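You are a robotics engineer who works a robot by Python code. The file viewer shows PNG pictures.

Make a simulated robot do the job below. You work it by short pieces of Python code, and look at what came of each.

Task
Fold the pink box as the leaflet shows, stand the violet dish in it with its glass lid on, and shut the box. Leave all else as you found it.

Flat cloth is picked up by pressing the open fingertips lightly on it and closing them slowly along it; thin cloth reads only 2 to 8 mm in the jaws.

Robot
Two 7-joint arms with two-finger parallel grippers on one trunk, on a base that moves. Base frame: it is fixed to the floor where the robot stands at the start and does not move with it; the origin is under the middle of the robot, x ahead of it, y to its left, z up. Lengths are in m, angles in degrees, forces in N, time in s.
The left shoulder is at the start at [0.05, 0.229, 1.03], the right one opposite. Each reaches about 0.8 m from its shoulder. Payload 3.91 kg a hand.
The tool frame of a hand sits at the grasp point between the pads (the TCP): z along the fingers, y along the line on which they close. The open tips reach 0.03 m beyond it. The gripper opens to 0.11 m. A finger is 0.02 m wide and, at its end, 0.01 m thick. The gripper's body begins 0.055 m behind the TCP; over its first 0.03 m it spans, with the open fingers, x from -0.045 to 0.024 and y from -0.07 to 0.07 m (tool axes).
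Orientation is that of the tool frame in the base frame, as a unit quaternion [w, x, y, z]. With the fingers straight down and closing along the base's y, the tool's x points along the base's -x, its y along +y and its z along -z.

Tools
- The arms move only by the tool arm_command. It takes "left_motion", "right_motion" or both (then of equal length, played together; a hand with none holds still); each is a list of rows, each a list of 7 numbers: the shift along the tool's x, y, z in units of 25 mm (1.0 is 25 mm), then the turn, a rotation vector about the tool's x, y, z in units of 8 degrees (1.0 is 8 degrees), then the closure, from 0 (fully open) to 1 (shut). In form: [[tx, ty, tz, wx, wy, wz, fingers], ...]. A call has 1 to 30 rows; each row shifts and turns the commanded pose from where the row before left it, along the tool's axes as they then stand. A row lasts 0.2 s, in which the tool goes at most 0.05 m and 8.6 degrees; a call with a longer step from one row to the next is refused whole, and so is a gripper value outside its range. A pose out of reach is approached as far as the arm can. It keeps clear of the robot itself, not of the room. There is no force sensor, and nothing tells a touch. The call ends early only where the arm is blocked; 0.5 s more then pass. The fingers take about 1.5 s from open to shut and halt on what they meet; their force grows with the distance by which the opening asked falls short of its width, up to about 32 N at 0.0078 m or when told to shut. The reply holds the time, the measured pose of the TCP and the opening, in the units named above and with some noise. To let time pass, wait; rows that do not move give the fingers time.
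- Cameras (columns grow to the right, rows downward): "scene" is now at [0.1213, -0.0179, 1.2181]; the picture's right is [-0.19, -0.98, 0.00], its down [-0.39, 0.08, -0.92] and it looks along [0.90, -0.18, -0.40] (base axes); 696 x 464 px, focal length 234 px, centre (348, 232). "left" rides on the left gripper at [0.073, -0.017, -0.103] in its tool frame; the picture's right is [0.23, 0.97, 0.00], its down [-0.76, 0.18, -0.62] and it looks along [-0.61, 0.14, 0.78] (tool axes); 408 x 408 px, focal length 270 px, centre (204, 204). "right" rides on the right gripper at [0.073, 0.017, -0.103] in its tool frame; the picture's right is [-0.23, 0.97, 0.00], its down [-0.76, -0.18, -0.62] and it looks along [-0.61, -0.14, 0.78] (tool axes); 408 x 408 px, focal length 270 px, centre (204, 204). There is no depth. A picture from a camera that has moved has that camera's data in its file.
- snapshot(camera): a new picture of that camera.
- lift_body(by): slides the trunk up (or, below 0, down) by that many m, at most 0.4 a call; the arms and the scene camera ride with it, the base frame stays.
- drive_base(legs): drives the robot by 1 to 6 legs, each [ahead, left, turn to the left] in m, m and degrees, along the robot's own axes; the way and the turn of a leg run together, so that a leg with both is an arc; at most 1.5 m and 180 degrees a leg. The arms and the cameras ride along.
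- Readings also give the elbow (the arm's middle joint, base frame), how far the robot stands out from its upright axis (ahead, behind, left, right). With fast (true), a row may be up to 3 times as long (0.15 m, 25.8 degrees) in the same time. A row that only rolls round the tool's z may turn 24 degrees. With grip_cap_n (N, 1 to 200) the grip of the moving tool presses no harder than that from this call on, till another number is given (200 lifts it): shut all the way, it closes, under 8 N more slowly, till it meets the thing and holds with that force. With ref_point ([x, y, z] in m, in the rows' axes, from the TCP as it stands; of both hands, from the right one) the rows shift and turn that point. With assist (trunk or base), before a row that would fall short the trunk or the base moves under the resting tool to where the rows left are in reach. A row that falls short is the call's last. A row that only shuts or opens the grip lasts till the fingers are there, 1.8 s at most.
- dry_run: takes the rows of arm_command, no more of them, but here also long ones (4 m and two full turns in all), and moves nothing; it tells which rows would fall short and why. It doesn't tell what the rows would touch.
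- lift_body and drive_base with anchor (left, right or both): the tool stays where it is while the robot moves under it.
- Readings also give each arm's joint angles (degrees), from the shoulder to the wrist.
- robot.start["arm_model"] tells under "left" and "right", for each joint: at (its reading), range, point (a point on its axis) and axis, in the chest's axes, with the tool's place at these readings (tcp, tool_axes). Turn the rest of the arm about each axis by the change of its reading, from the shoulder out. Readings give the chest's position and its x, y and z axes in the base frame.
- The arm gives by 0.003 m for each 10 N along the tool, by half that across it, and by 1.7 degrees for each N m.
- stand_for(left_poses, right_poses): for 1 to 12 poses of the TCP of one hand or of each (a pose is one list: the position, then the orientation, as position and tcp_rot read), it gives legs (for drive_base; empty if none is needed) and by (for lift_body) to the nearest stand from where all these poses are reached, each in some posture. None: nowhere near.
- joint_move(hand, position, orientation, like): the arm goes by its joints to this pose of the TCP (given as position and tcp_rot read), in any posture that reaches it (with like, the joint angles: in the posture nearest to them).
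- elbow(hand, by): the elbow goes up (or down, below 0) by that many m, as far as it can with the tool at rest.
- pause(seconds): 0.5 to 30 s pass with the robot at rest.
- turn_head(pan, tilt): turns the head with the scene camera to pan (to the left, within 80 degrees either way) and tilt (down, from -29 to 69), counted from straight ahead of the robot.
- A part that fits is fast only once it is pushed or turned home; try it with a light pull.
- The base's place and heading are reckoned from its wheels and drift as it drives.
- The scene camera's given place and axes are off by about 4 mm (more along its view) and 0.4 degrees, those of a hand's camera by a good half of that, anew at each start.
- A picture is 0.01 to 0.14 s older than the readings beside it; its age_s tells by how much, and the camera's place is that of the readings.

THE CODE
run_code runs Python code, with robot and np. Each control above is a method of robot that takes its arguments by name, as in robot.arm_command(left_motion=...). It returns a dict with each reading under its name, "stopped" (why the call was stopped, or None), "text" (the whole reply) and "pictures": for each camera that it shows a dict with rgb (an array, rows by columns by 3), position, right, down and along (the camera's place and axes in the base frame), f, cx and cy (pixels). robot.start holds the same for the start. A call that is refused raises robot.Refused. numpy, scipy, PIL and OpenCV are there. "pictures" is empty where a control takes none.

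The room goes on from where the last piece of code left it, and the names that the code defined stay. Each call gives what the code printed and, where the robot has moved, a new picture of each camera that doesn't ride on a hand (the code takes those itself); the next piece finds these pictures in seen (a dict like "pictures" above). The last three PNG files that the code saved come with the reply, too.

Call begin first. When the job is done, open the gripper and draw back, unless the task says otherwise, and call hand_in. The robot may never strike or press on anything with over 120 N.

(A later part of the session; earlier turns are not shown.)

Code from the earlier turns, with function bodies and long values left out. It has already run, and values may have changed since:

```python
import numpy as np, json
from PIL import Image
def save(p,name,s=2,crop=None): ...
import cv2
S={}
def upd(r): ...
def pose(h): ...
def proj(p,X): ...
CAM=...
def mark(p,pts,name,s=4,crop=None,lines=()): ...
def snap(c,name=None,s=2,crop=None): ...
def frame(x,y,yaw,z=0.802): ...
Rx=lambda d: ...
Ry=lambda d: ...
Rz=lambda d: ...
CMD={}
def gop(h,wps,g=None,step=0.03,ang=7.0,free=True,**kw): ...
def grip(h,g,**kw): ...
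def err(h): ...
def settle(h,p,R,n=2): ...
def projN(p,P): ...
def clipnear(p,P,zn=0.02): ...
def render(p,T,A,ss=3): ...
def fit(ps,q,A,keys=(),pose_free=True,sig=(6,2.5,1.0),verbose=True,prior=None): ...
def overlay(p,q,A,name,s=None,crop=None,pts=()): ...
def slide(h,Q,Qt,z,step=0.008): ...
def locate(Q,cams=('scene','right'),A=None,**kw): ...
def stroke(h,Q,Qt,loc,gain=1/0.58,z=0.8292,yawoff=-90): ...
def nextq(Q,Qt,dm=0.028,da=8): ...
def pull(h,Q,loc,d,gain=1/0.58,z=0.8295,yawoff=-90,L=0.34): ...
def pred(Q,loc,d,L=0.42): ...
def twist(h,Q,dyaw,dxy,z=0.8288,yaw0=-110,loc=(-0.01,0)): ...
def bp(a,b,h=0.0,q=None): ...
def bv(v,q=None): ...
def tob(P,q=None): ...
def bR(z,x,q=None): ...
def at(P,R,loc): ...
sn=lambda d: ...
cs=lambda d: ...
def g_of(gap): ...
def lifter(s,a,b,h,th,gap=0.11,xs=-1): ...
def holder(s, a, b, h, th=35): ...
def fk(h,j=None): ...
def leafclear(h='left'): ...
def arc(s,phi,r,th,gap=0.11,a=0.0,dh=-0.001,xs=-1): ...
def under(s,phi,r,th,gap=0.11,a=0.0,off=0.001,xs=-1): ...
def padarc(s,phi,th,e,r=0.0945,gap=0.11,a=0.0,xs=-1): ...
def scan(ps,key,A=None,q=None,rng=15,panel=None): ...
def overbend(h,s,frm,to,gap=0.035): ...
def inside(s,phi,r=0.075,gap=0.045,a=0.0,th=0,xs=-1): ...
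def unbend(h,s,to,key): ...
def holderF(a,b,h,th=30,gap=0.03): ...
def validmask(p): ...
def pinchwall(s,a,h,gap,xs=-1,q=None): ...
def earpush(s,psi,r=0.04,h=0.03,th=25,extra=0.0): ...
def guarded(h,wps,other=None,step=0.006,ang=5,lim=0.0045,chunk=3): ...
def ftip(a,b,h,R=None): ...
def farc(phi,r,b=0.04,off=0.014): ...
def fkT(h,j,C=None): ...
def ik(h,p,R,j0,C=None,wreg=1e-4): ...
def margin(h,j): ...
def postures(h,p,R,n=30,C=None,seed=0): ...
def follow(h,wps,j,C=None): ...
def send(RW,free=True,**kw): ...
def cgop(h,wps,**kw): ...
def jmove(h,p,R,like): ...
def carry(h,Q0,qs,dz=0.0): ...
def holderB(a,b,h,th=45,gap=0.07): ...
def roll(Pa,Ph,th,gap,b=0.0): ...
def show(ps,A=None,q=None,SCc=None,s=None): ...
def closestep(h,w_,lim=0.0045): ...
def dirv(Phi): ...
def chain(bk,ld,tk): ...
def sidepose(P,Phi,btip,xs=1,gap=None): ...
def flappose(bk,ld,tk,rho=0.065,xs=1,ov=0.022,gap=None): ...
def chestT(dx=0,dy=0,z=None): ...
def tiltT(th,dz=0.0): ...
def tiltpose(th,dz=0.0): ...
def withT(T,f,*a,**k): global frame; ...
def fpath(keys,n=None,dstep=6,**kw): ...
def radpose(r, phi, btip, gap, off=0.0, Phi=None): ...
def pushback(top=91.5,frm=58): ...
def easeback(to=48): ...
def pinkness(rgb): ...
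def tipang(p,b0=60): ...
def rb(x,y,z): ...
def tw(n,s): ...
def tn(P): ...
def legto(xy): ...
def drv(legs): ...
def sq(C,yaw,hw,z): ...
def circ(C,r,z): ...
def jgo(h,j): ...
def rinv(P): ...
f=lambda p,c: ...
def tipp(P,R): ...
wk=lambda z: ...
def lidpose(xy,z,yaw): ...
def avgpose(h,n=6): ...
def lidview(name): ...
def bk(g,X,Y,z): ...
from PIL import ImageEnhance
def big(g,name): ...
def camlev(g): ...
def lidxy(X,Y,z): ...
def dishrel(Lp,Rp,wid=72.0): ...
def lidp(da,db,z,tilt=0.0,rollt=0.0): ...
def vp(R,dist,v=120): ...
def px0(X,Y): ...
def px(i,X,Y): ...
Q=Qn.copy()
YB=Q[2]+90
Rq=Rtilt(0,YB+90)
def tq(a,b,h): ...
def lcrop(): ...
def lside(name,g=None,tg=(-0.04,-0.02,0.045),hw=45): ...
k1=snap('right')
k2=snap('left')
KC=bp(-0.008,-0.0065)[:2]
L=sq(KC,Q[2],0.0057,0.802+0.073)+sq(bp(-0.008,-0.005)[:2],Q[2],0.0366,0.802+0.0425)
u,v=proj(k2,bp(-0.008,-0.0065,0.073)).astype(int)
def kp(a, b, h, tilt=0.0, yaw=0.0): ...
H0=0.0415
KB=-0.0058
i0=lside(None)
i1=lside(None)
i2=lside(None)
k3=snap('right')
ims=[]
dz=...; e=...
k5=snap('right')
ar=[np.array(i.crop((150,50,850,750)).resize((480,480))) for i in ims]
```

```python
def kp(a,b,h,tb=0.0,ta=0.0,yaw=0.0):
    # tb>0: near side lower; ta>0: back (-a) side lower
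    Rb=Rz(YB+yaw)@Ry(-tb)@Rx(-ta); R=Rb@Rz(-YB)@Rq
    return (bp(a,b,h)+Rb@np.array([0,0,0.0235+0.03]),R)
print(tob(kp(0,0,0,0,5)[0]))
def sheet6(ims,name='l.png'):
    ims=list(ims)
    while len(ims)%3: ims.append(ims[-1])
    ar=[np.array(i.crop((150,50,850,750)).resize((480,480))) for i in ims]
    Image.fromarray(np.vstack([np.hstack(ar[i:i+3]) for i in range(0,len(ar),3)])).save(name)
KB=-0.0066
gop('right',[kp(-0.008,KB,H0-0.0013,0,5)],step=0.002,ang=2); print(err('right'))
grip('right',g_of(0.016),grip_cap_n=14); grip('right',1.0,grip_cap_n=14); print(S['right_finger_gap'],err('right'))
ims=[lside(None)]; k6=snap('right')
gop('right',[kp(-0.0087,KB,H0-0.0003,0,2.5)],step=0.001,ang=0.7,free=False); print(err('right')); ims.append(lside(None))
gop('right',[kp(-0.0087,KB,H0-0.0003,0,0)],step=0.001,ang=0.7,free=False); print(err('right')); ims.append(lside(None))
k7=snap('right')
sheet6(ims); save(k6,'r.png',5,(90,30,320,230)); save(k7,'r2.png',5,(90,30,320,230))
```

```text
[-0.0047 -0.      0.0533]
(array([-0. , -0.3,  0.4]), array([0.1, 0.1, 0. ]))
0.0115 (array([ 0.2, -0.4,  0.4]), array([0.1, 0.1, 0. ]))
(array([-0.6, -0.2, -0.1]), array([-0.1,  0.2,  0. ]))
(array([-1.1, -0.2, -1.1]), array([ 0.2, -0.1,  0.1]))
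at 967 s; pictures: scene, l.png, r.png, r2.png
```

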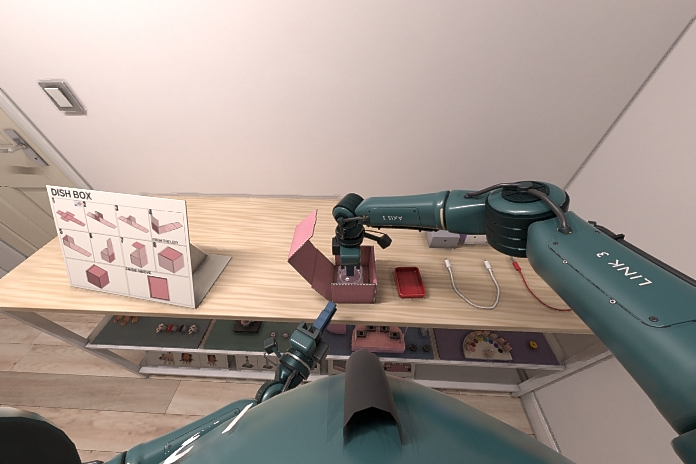

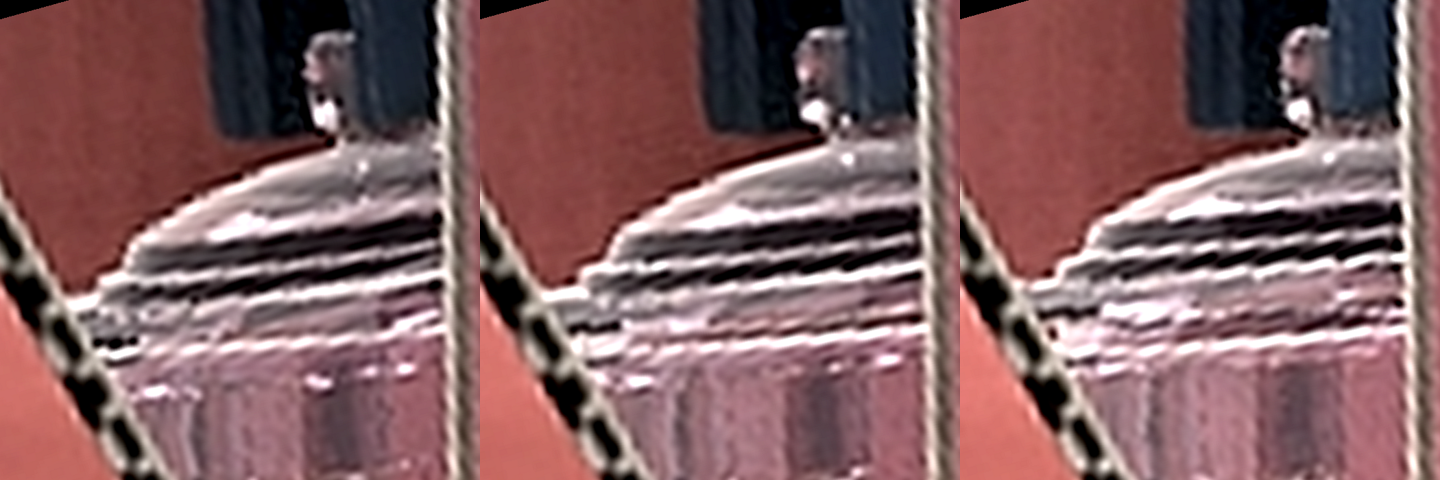

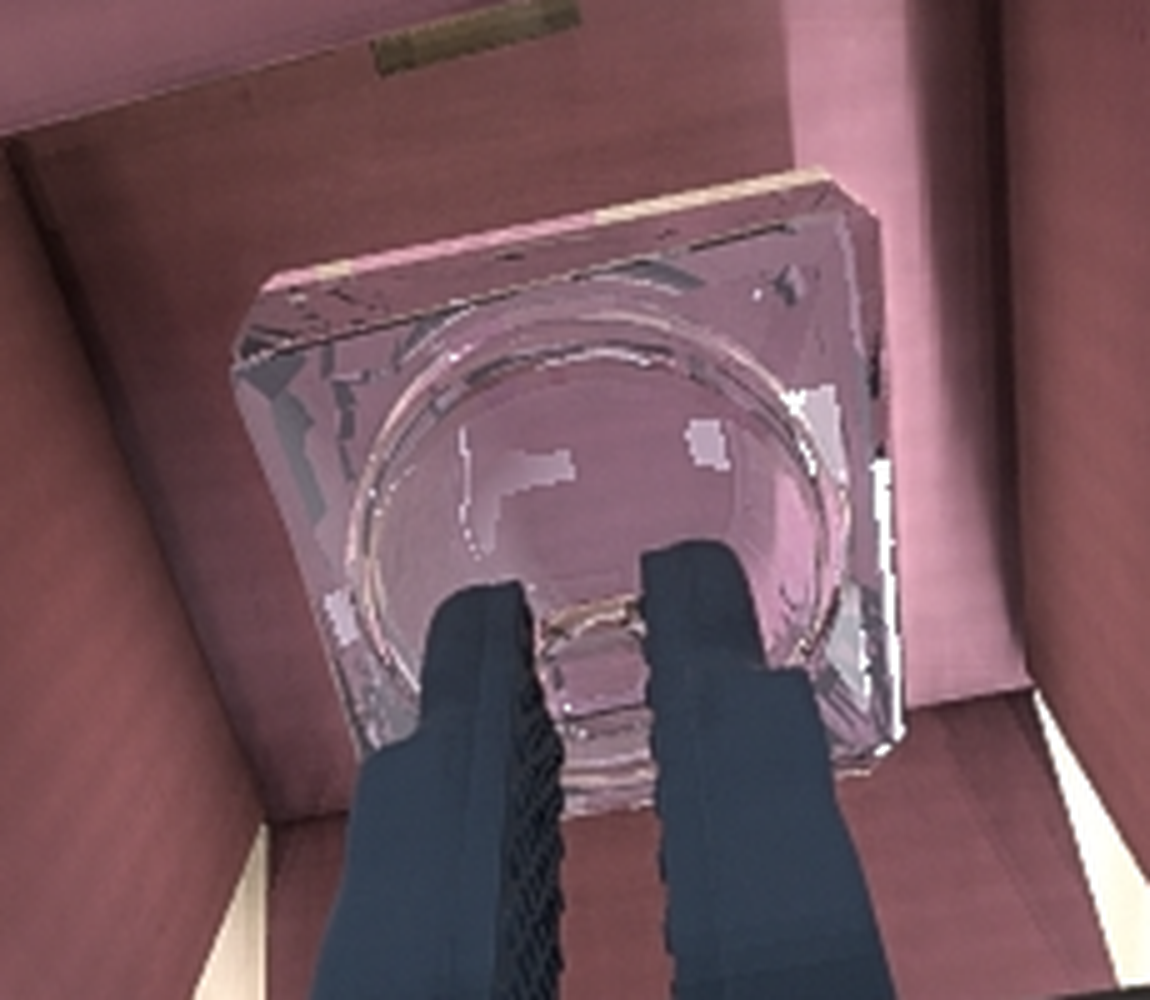

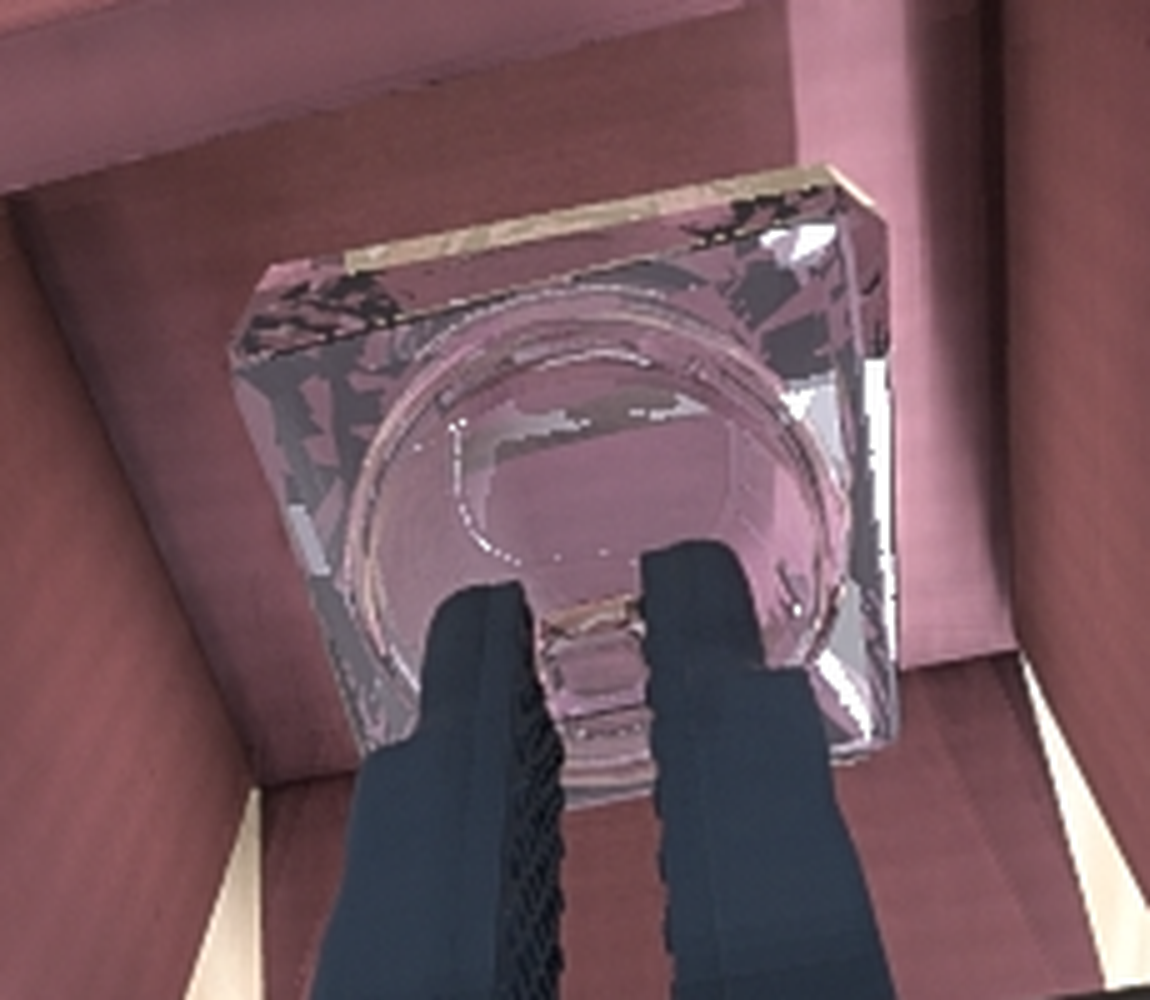

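```python
ims=[]
for dz in (-0.0015,-0.003,-0.0045):
    gop('right',[kp(-0.0083,KB,H0+dz,0,0)],step=0.001,free=False); e=err('right')[0]; print(dz,e); ims.append(lside(None))
    if e[2]>2.5: break
k8=snap('right')
gop('right',[kp(-0.0083,KB,H0+dz+max(0,e[2]/1000-0.0003),0,0)],step=0.001,free=False); ims.append(lside(None))
grip('right',g_of(0.022)); upd(robot.pause(seconds=0.6)); ims.append(lside(None)); print(err('right'))
k9=snap('right')
sheet6(ims); save(k9,'r.png',5,(90,30,320,230))
```

```text
-0.0015 [-0.9  0.4 -0. ]
-0.003 [-1.1  0.2  1.5]
-0.0045 [-1.1  0.3  2.9]
(array([-0.8, -0.5, -0.6]), array([ 0.2, -0.1,  0.1]))
at 970 s; pictures: scene, l.png, r.png
```

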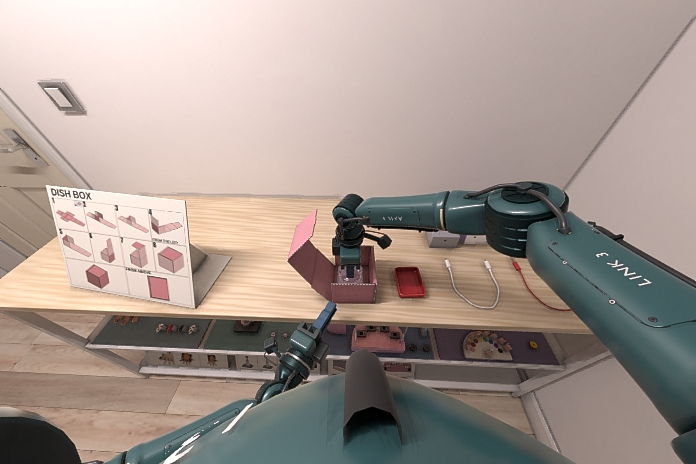

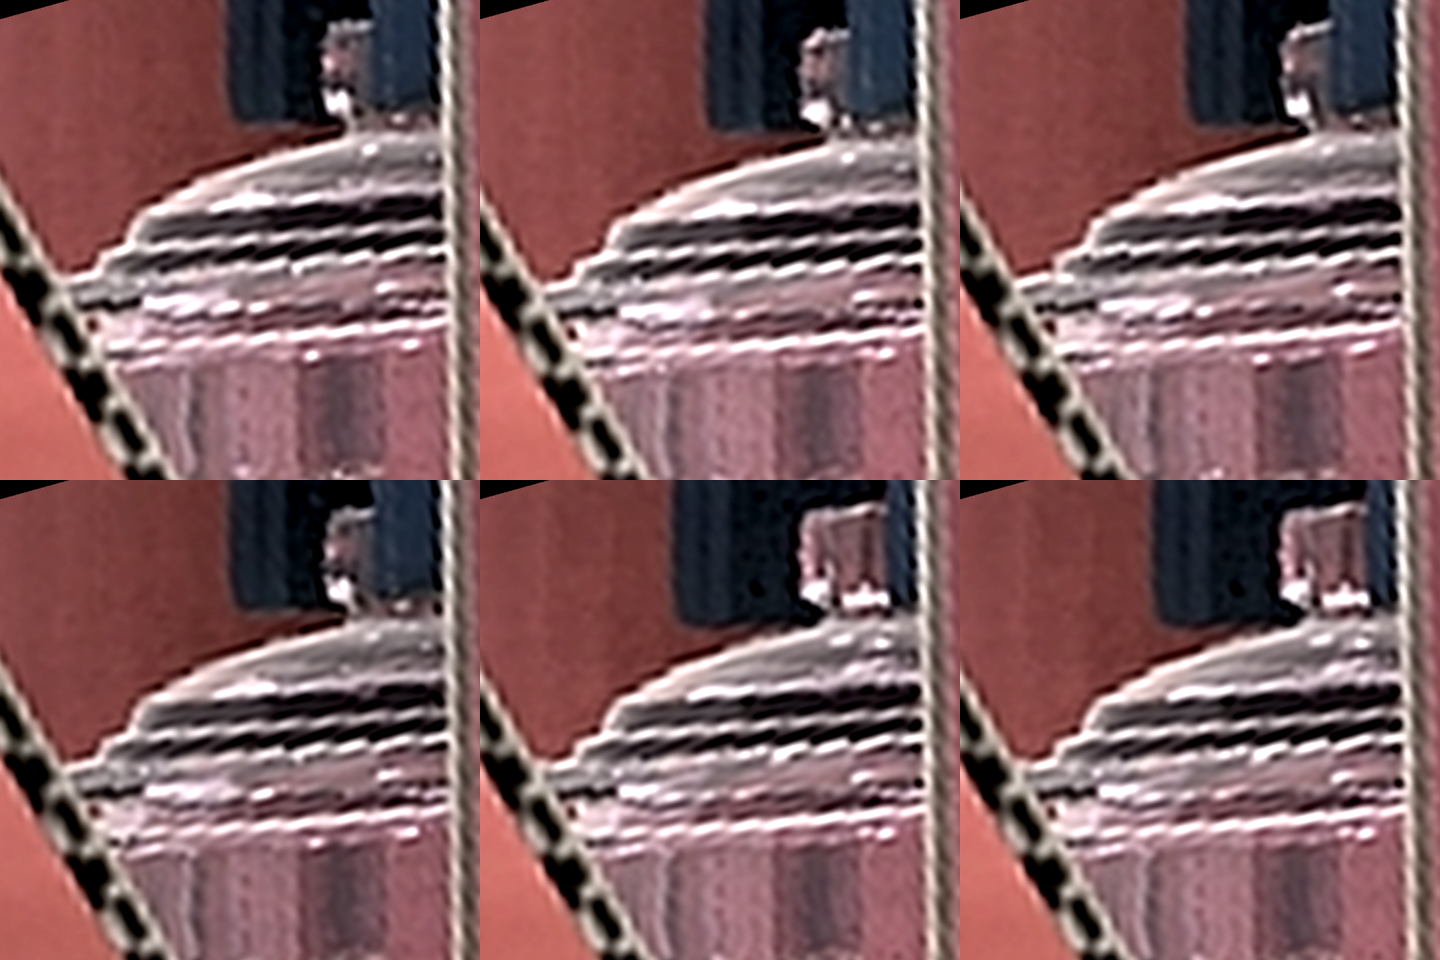

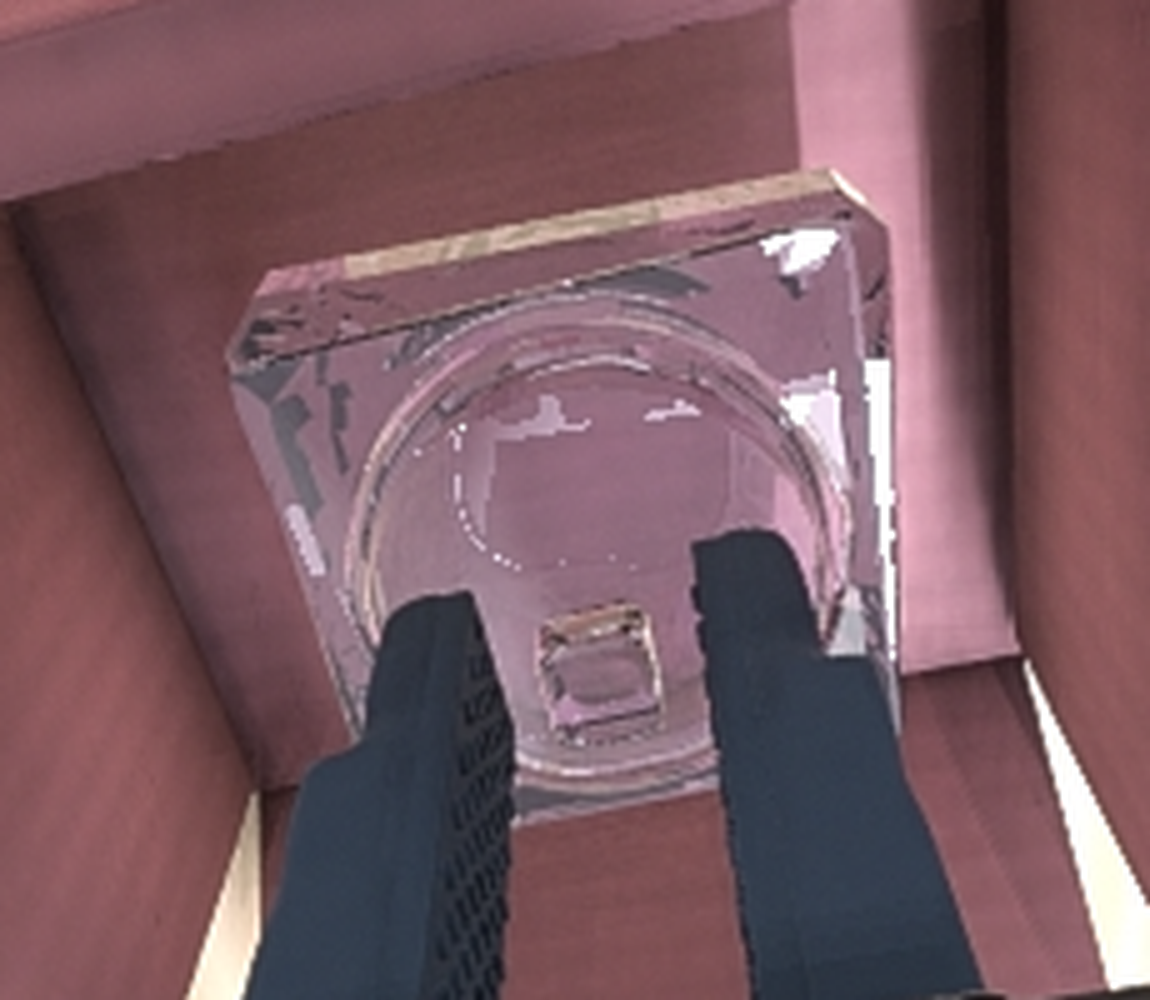

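```python
gop('right',[tq(-0.0088,KB,0.085)],step=0.006)
grip('right',1.0,grip_cap_n=200)
gop('right',[tq(-0.0088,KB,0.077)],step=0.004); e0=err('right')[0]; print(e0)
def lside(name,g=None,tg=(-0.04,-0.02,0.045),hw=45,uv=None):
    g=g or snap('left'); u,v=uv or proj(g,bp(*tg)).astype(int)
    up=proj(g,bp(*tg)+[0,0,0.01])-proj(g,bp(*tg)); ang=np.degrees(np.arctan2(up[1],up[0]))+90
    im=Image.fromarray(g['rgb']).crop((u-hw,v-hw,u+hw,v+hw)).resize((1000,1000),Image.LANCZOS).rotate(ang,Image.BICUBIC); im=ImageEnhance.Contrast(im).enhance(1.4)
    if name: im.save(name)
    return im
UV=tuple(proj(snap('left'),bp(-0.04,-0.02,0.045)).astype(int))
ims=[lside(None,uv=UV)]
for hh in (0.072,0.069,0.066,0.0635):
    gop('right',[tq(-0.0088,KB,hh)],step=0.0015,free=False); e=err('right')[0]; print(hh,e); ims.append(lside(None,uv=UV))
    if e[2]>8.5: break
gop('right',[tq(-0.0088,KB,0.08)],step=0.003,free=False); ims.append(lside(None,uv=UV)); print(err('right')[0])
sheet6(ims)
```

```text
[-1.   0.9  0.8]
0.072 [-0.3 -0.4  2.1]
0.069 [-0.3 -0.2  4.9]
0.066 [-0.   0.1  7.7]
0.0635 [ 0.1  0.1 10.1]
[-0.4 -0.8  0.4]
at 978 s; pictures: scene, l.png
```

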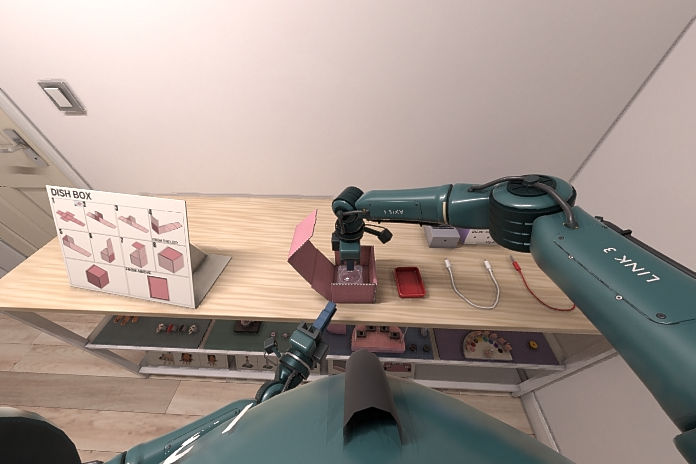

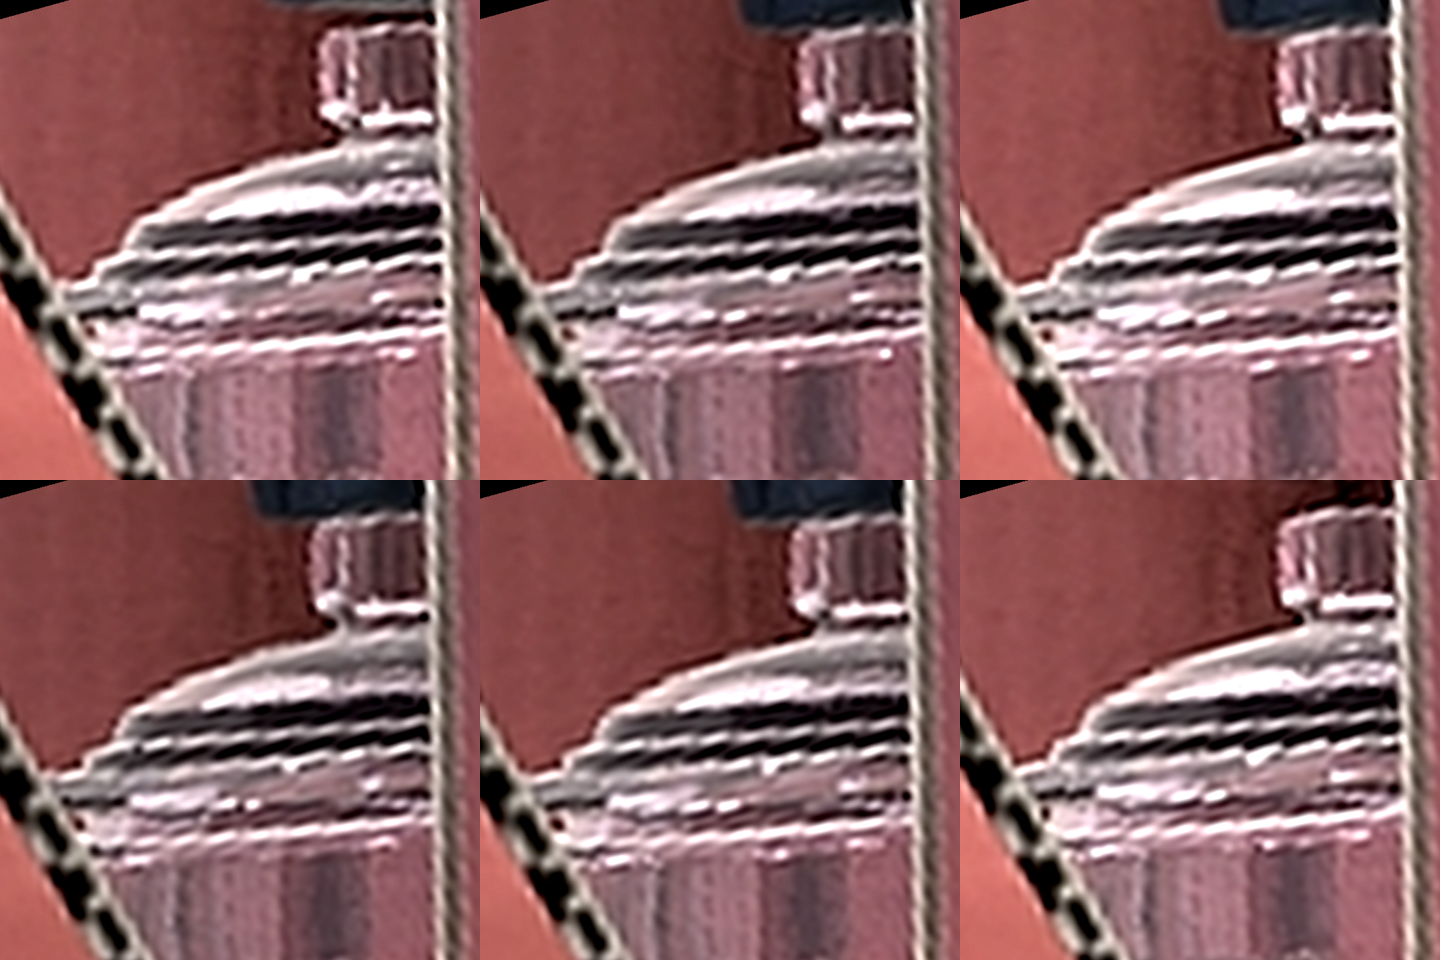

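```python
grip('right',g_of(0.05))
gop('right',[tq(-0.0088,KB,0.085)],step=0.004)
ka=snap('right')
def topview(g,name,h,c=(-0.008,-0.006),hw=0.05,n=1000):
    aa,bb=np.meshgrid(np.linspace(-hw,hw,n),np.linspace(hw,-hw,n))
    T=frame(*Q); P=np.stack([aa+c[0],bb+c[1],np.full_like(aa,h)],-1).reshape(-1,3)@T[:3,:3].T+T[:3,3]
    uv=(projN(g,P)-0.5).reshape(n,n,2).astype(np.float32)
    im=cv2.remap(g['rgb'],uv[...,0],uv[...,1],cv2.INTER_LANCZOS4)
    im=ImageEnhance.Contrast(Image.fromarray(im)).enhance(1.4); im.save(name); return im
topview(ka,'r.png',0.0435)
```

```text
at 980 s; pictures: scene, r.png
```

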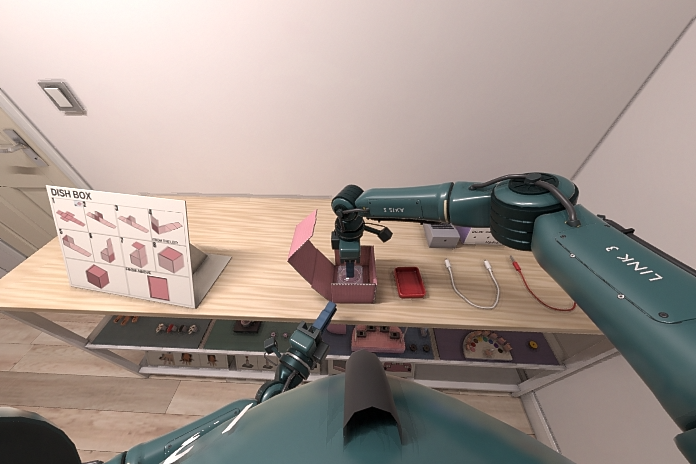

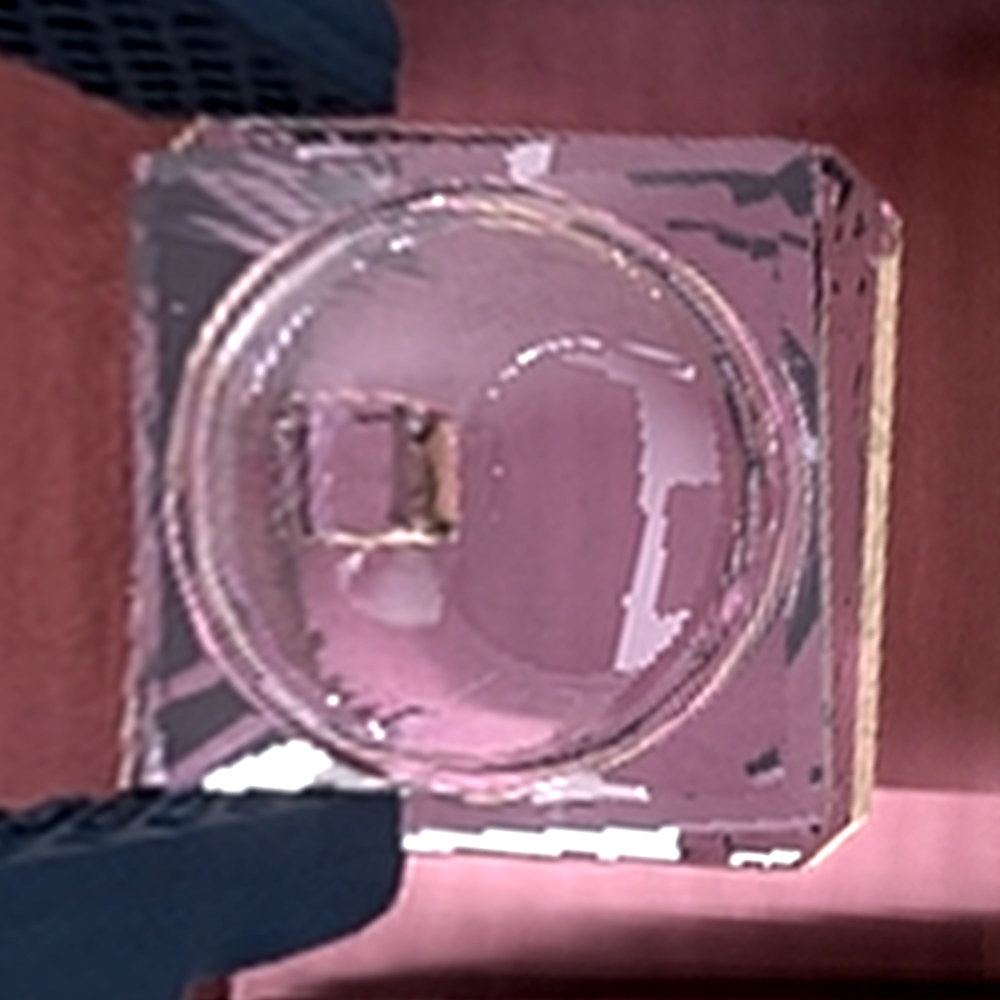

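```python
KA=-0.0085;KB=-0.0062
gop('right',[kp(KA,KB,H0+0.008,0,0,0.8)+(g_of(0.025),),kp(KA,KB,H0-0.0008,0,0,0.8)],step=0.004); print(err('right'))
grip('right',g_of(0.016),grip_cap_n=14); grip('right',1.0,grip_cap_n=14); print(S['right_finger_gap'],err('right'))
ims=[lside(None,uv=UV)]
gop('right',[kp(KA,KB,H0-0.0001,0,0,0.8),kp(KA,KB,H0-0.0001,0,0,-2.8)],step=0.001,ang=1.0,free=False); print(err('right')); ims.append(lside(None,uv=UV))
for dz in (-0.002,-0.0035):
    gop('right',[kp(KA,KB,H0+dz,0,0,-2.8)],step=0.001,free=False); e=err('right')[0]; print(dz,e); ims.append(lside(None,uv=UV))
gop('right',[kp(KA,KB,H0+dz+max(0,e[2]/1000-0.0003),0,0,-2.8)],step=0.001,free=False)
grip('right',g_of(0.03)); ims.append(lside(None,uv=UV))
gop('right',[tq(-0.0088,KB,0.085)+(g_of(0.05),)],step=0.005)
kb=snap('right'); ims.append(lside(None,uv=UV))
sheet6(ims); topview(kb,'r.png',0.0435)
```

```text
(array([ 0. ,  0. , -0.1]), array([-0.1,  0.2, -0.2]))
0.0112 (array([-0.3, -0.1, -0.2]), array([-0.2,  0.3, -0.2]))
(array([-1.8, -0.4,  1.4]), array([-0.1,  0.2,  0.3]))
-0.002 [-1.8  1.1  2.1]
-0.0035 [-1.8  1.1  3.5]
at 989 s; pictures: scene, l.png, r.png
```

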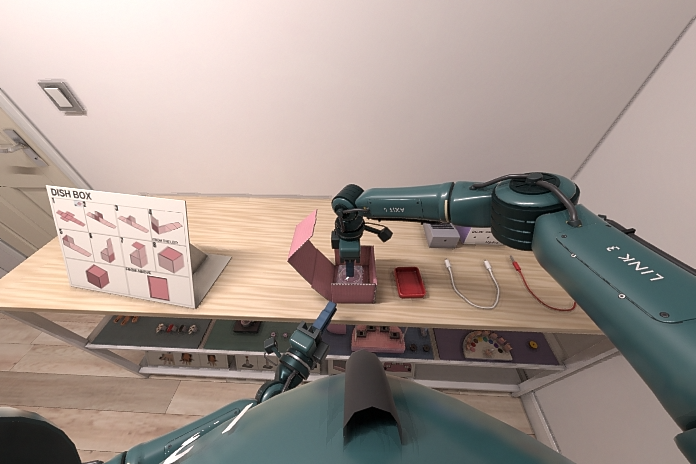

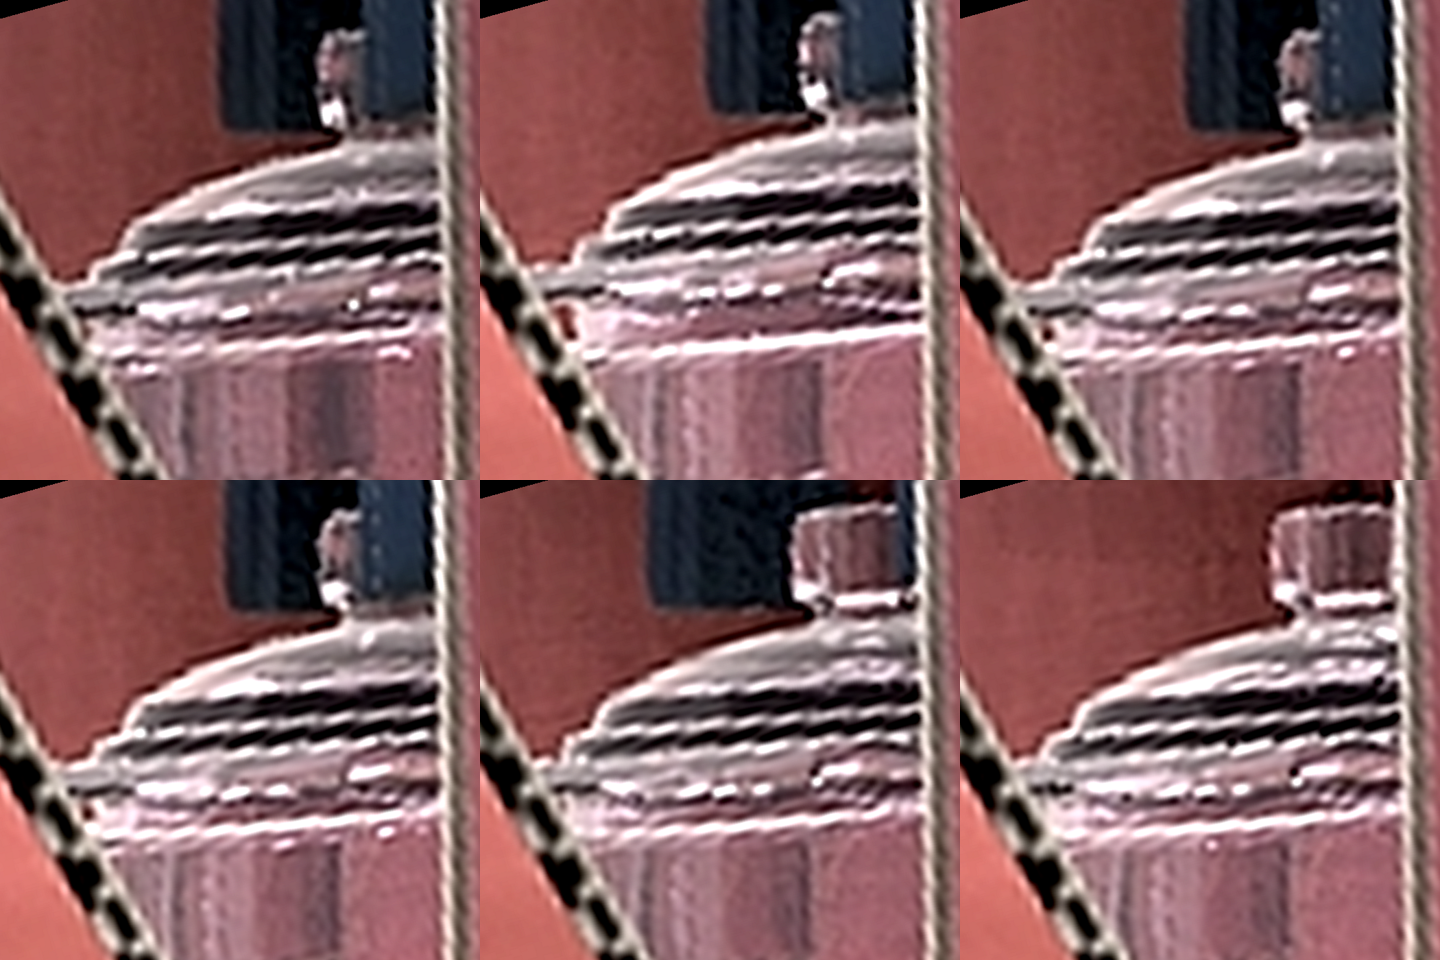

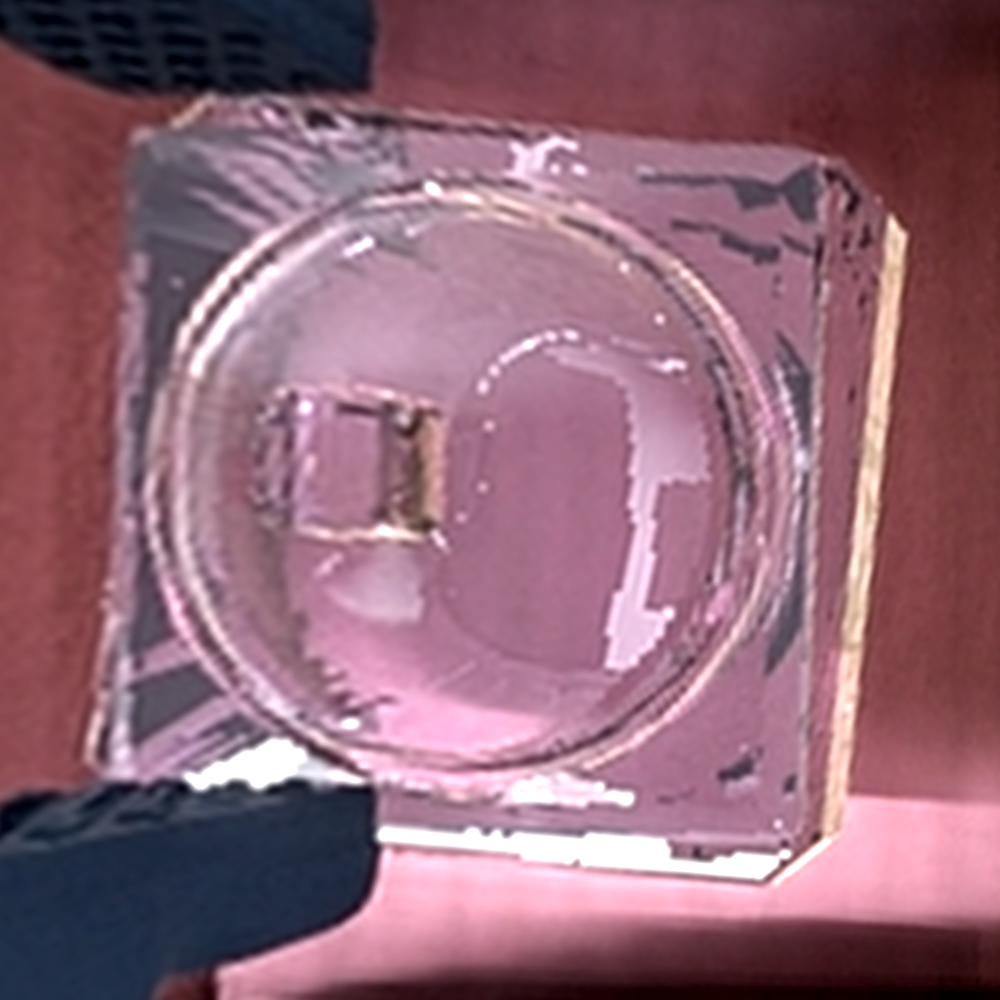

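```python
Rs=Rz(-14)@sidepose((0,0),180,0,-1)[1]
cam=bp(-0.14,-0.205,0.048); pv=cam-Rs@CAM['left']['pos']; print(tob(pv),tob(pv+0.03*Rs[:,2]))
cgop('left',[(pv,Rs)],step=0.015)
gs=[snap('left') for i in range(6)]
gl=dict(gs[0]); gl['rgb']=np.mean([g['rgb'] for g in gs],0).astype(np.uint8)
lside('l.png',gl,tg=(-0.035,0.01,0.045),hw=32)
P=bp(-0.04,0.025,0.045); print(np.linalg.norm(proj(gl,P+[0,0,0.001])-proj(gl,P))*1000/64,'px per mm')
```

```text
[-0.0443 -0.1227  0.065 ] [-0.037  -0.0936  0.065 ]
19.782903390339808 px per mm
at 990 s; pictures: scene, l.png
```

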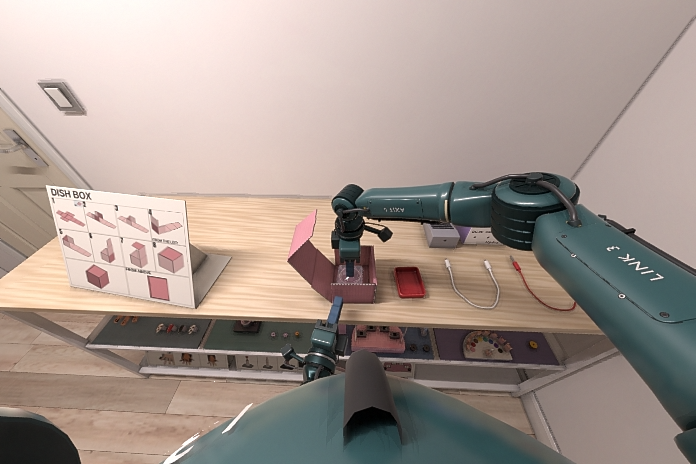

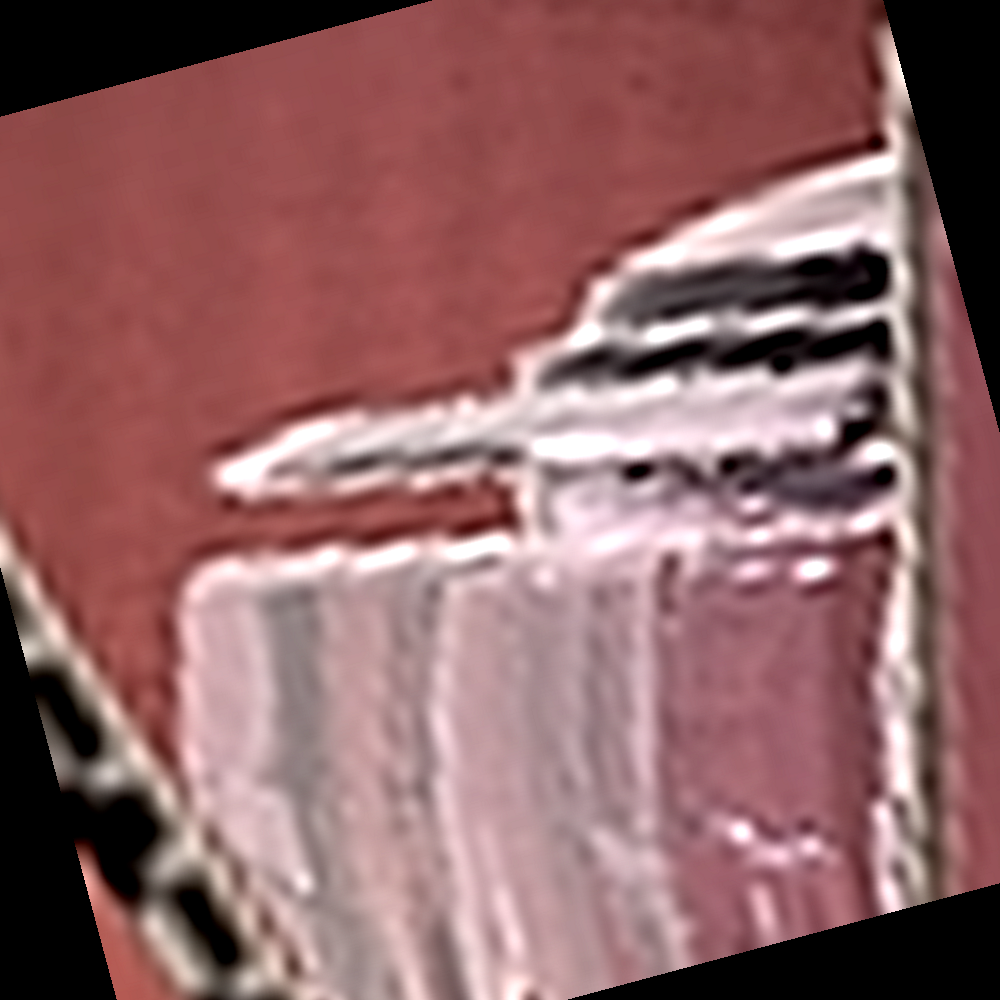

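```python
UV2=tuple(proj(gl,bp(-0.035,0.01,0.045)).astype(int))
def ls2(): return lside(None,tg=(-0.035,0.01,0.045),hw=36,uv=UV2)
KA=-0.009;KB=-0.006
gop('right',[kp(KA,KB,H0+0.008,0,0,-2)+(g_of(0.025),),kp(KA,KB,H0-0.0008,0,0,-2)],step=0.004); print(err('right'))
grip('right',g_of(0.016),grip_cap_n=14); grip('right',1.0,grip_cap_n=14); print(S['right_finger_gap'],err('right'))
ims=[ls2()]; m0=snap('right')
gop('right',[kp(KA,KB,H0+0.005,0,0,-2)],step=0.0015,free=False); print(err('right')); ims.append(ls2())
gop('right',[kp(KA,KB,H0+0.005,0,0,-5.9)],step=0.001,ang=1.5,free=False); print(err('right')); 
gop('right',[kp(KA,KB,H0+0.0028,0,0,-5.9)],step=0.001,ang=1.5,free=False); print(err('right')); ims.append(ls2()); m1=snap('right')
sheet6(ims); save(m0,'r.png',5,(90,30,320,230)); save(m1,'r2.png',5,(90,30,320,230))
```

```text
(array([0.2, 0.1, 0.2]), array([ 0. , -0.1,  0.1]))
0.0113 (array([0. , 0.2, 0.1]), array([ 0.1, -0. ,  0.1]))
(array([-1.9, -0.3,  0.1]), array([ 0.1, -0.1,  0.2]))
(array([-0.2,  0.1,  1. ]), array([-0. , -0. ,  0.2]))
(array([-1. , -1.8,  0.7]), array([-0. , -0. ,  0.2]))
at 997 s; pictures: scene, l.png, r.png, r2.png
```

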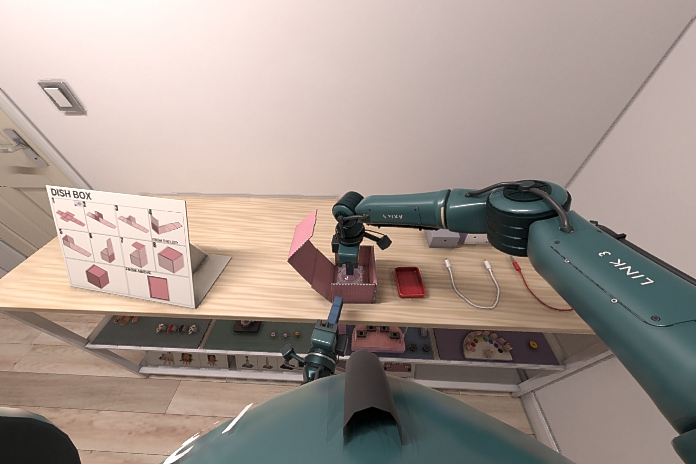

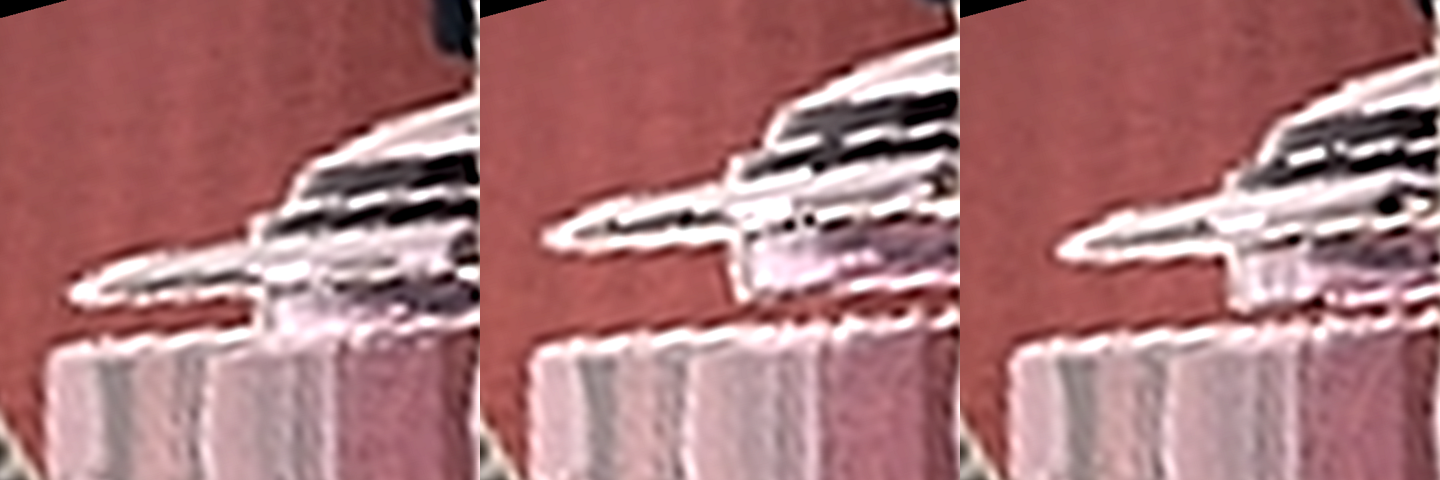

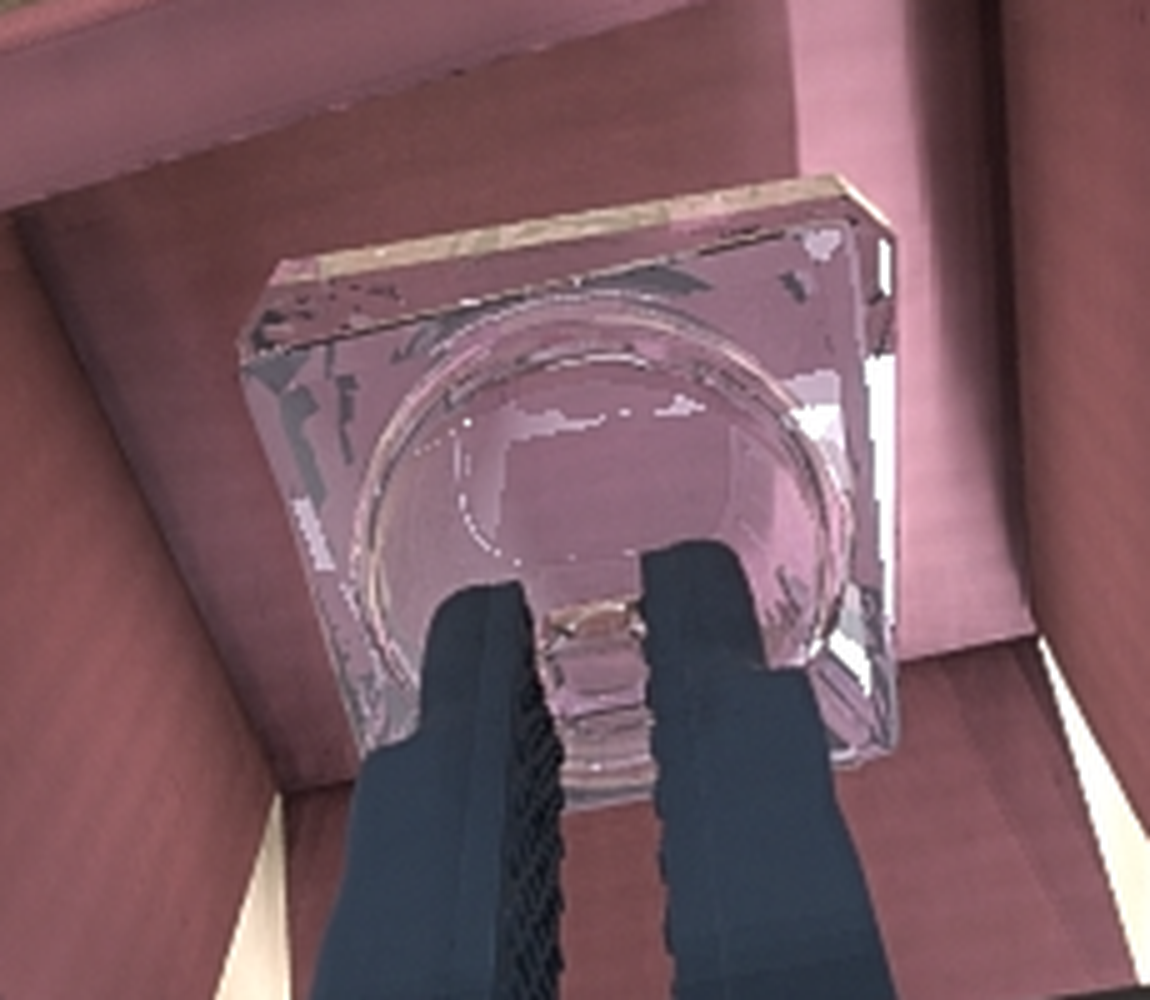

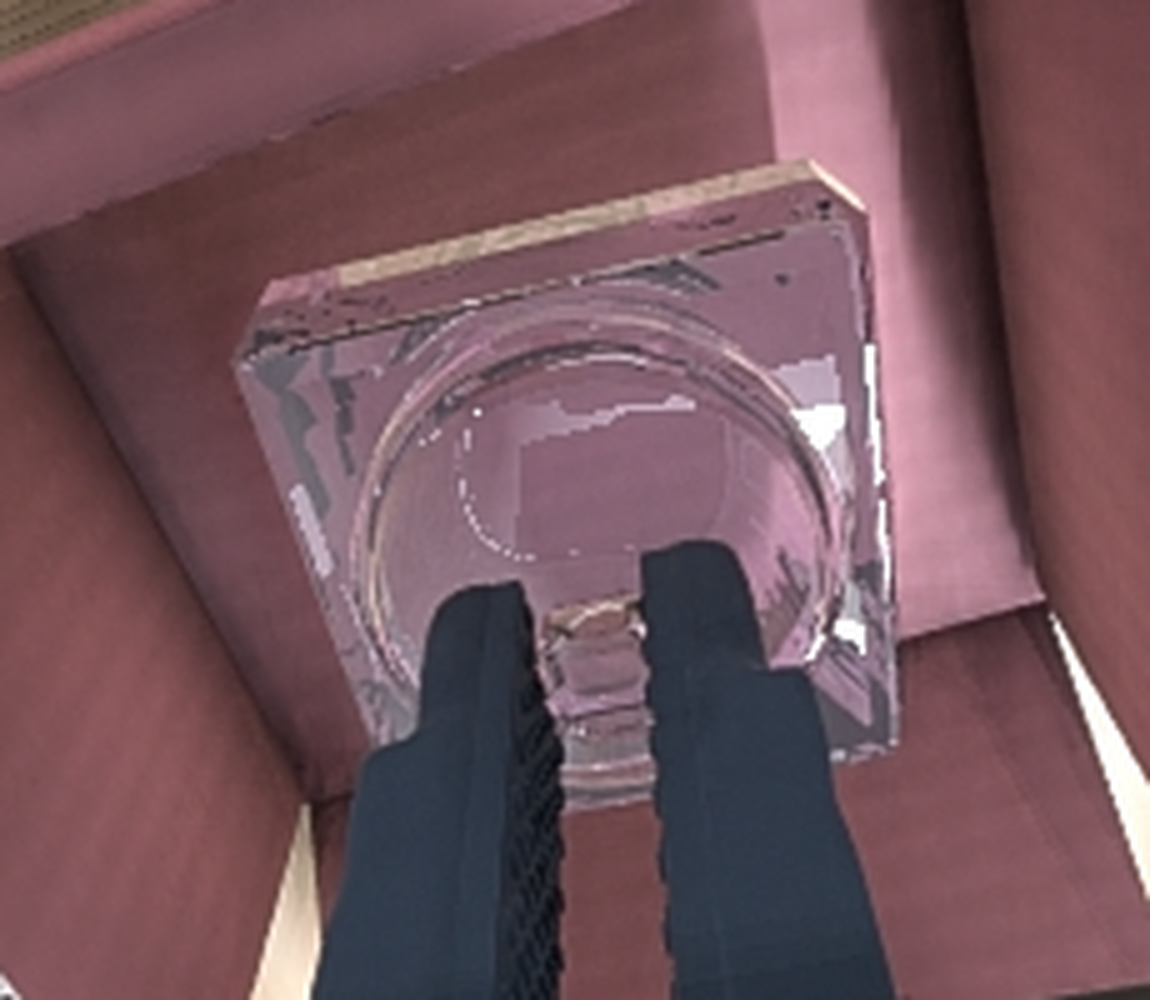

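```python
def servo(w,n=4,tol=0.0005):
    for i in range(n):
        e=pose('right')[0]-w[0]; print('  e',np.round(e*1000,1))
        if np.linalg.norm(e[:2])<tol: return True
        gop('right',[(CMD['right'][0]-np.r_[e[:2],0]*0.7,w[1])],step=0.002,free=False)
    return False
w=kp(KA,KB,H0+0.0028,0,0,-5.9)
servo(w); ims=[ls2()]
off=CMD['right'][0]-w[0]; print(off)
for dz in (0.0,-0.002,-0.004):
    w=kp(KA,KB,H0+dz,0,0,-5.9); gop('right',[(w[0]+off,w[1])],step=0.0015,free=False); e=(pose('right')[0]-w[0])*1000; print(dz,e.round(1)); ims.append(ls2())
    if e[2]>2.2: break
sheet6(ims)
```

```text
e [-1.  -1.8  0.7]
  e [ 0.7  1.3 -0.3]
  e [-0.6 -0.8 -0.3]
  e [-0.3 -0.2  0.9]
[0.0006 0.0009 0.    ]
0.0 [-1.2  0.4  2. ]
-0.002 [-1.2  0.5  3.8]
at 1000 s; pictures: scene, l.png
```

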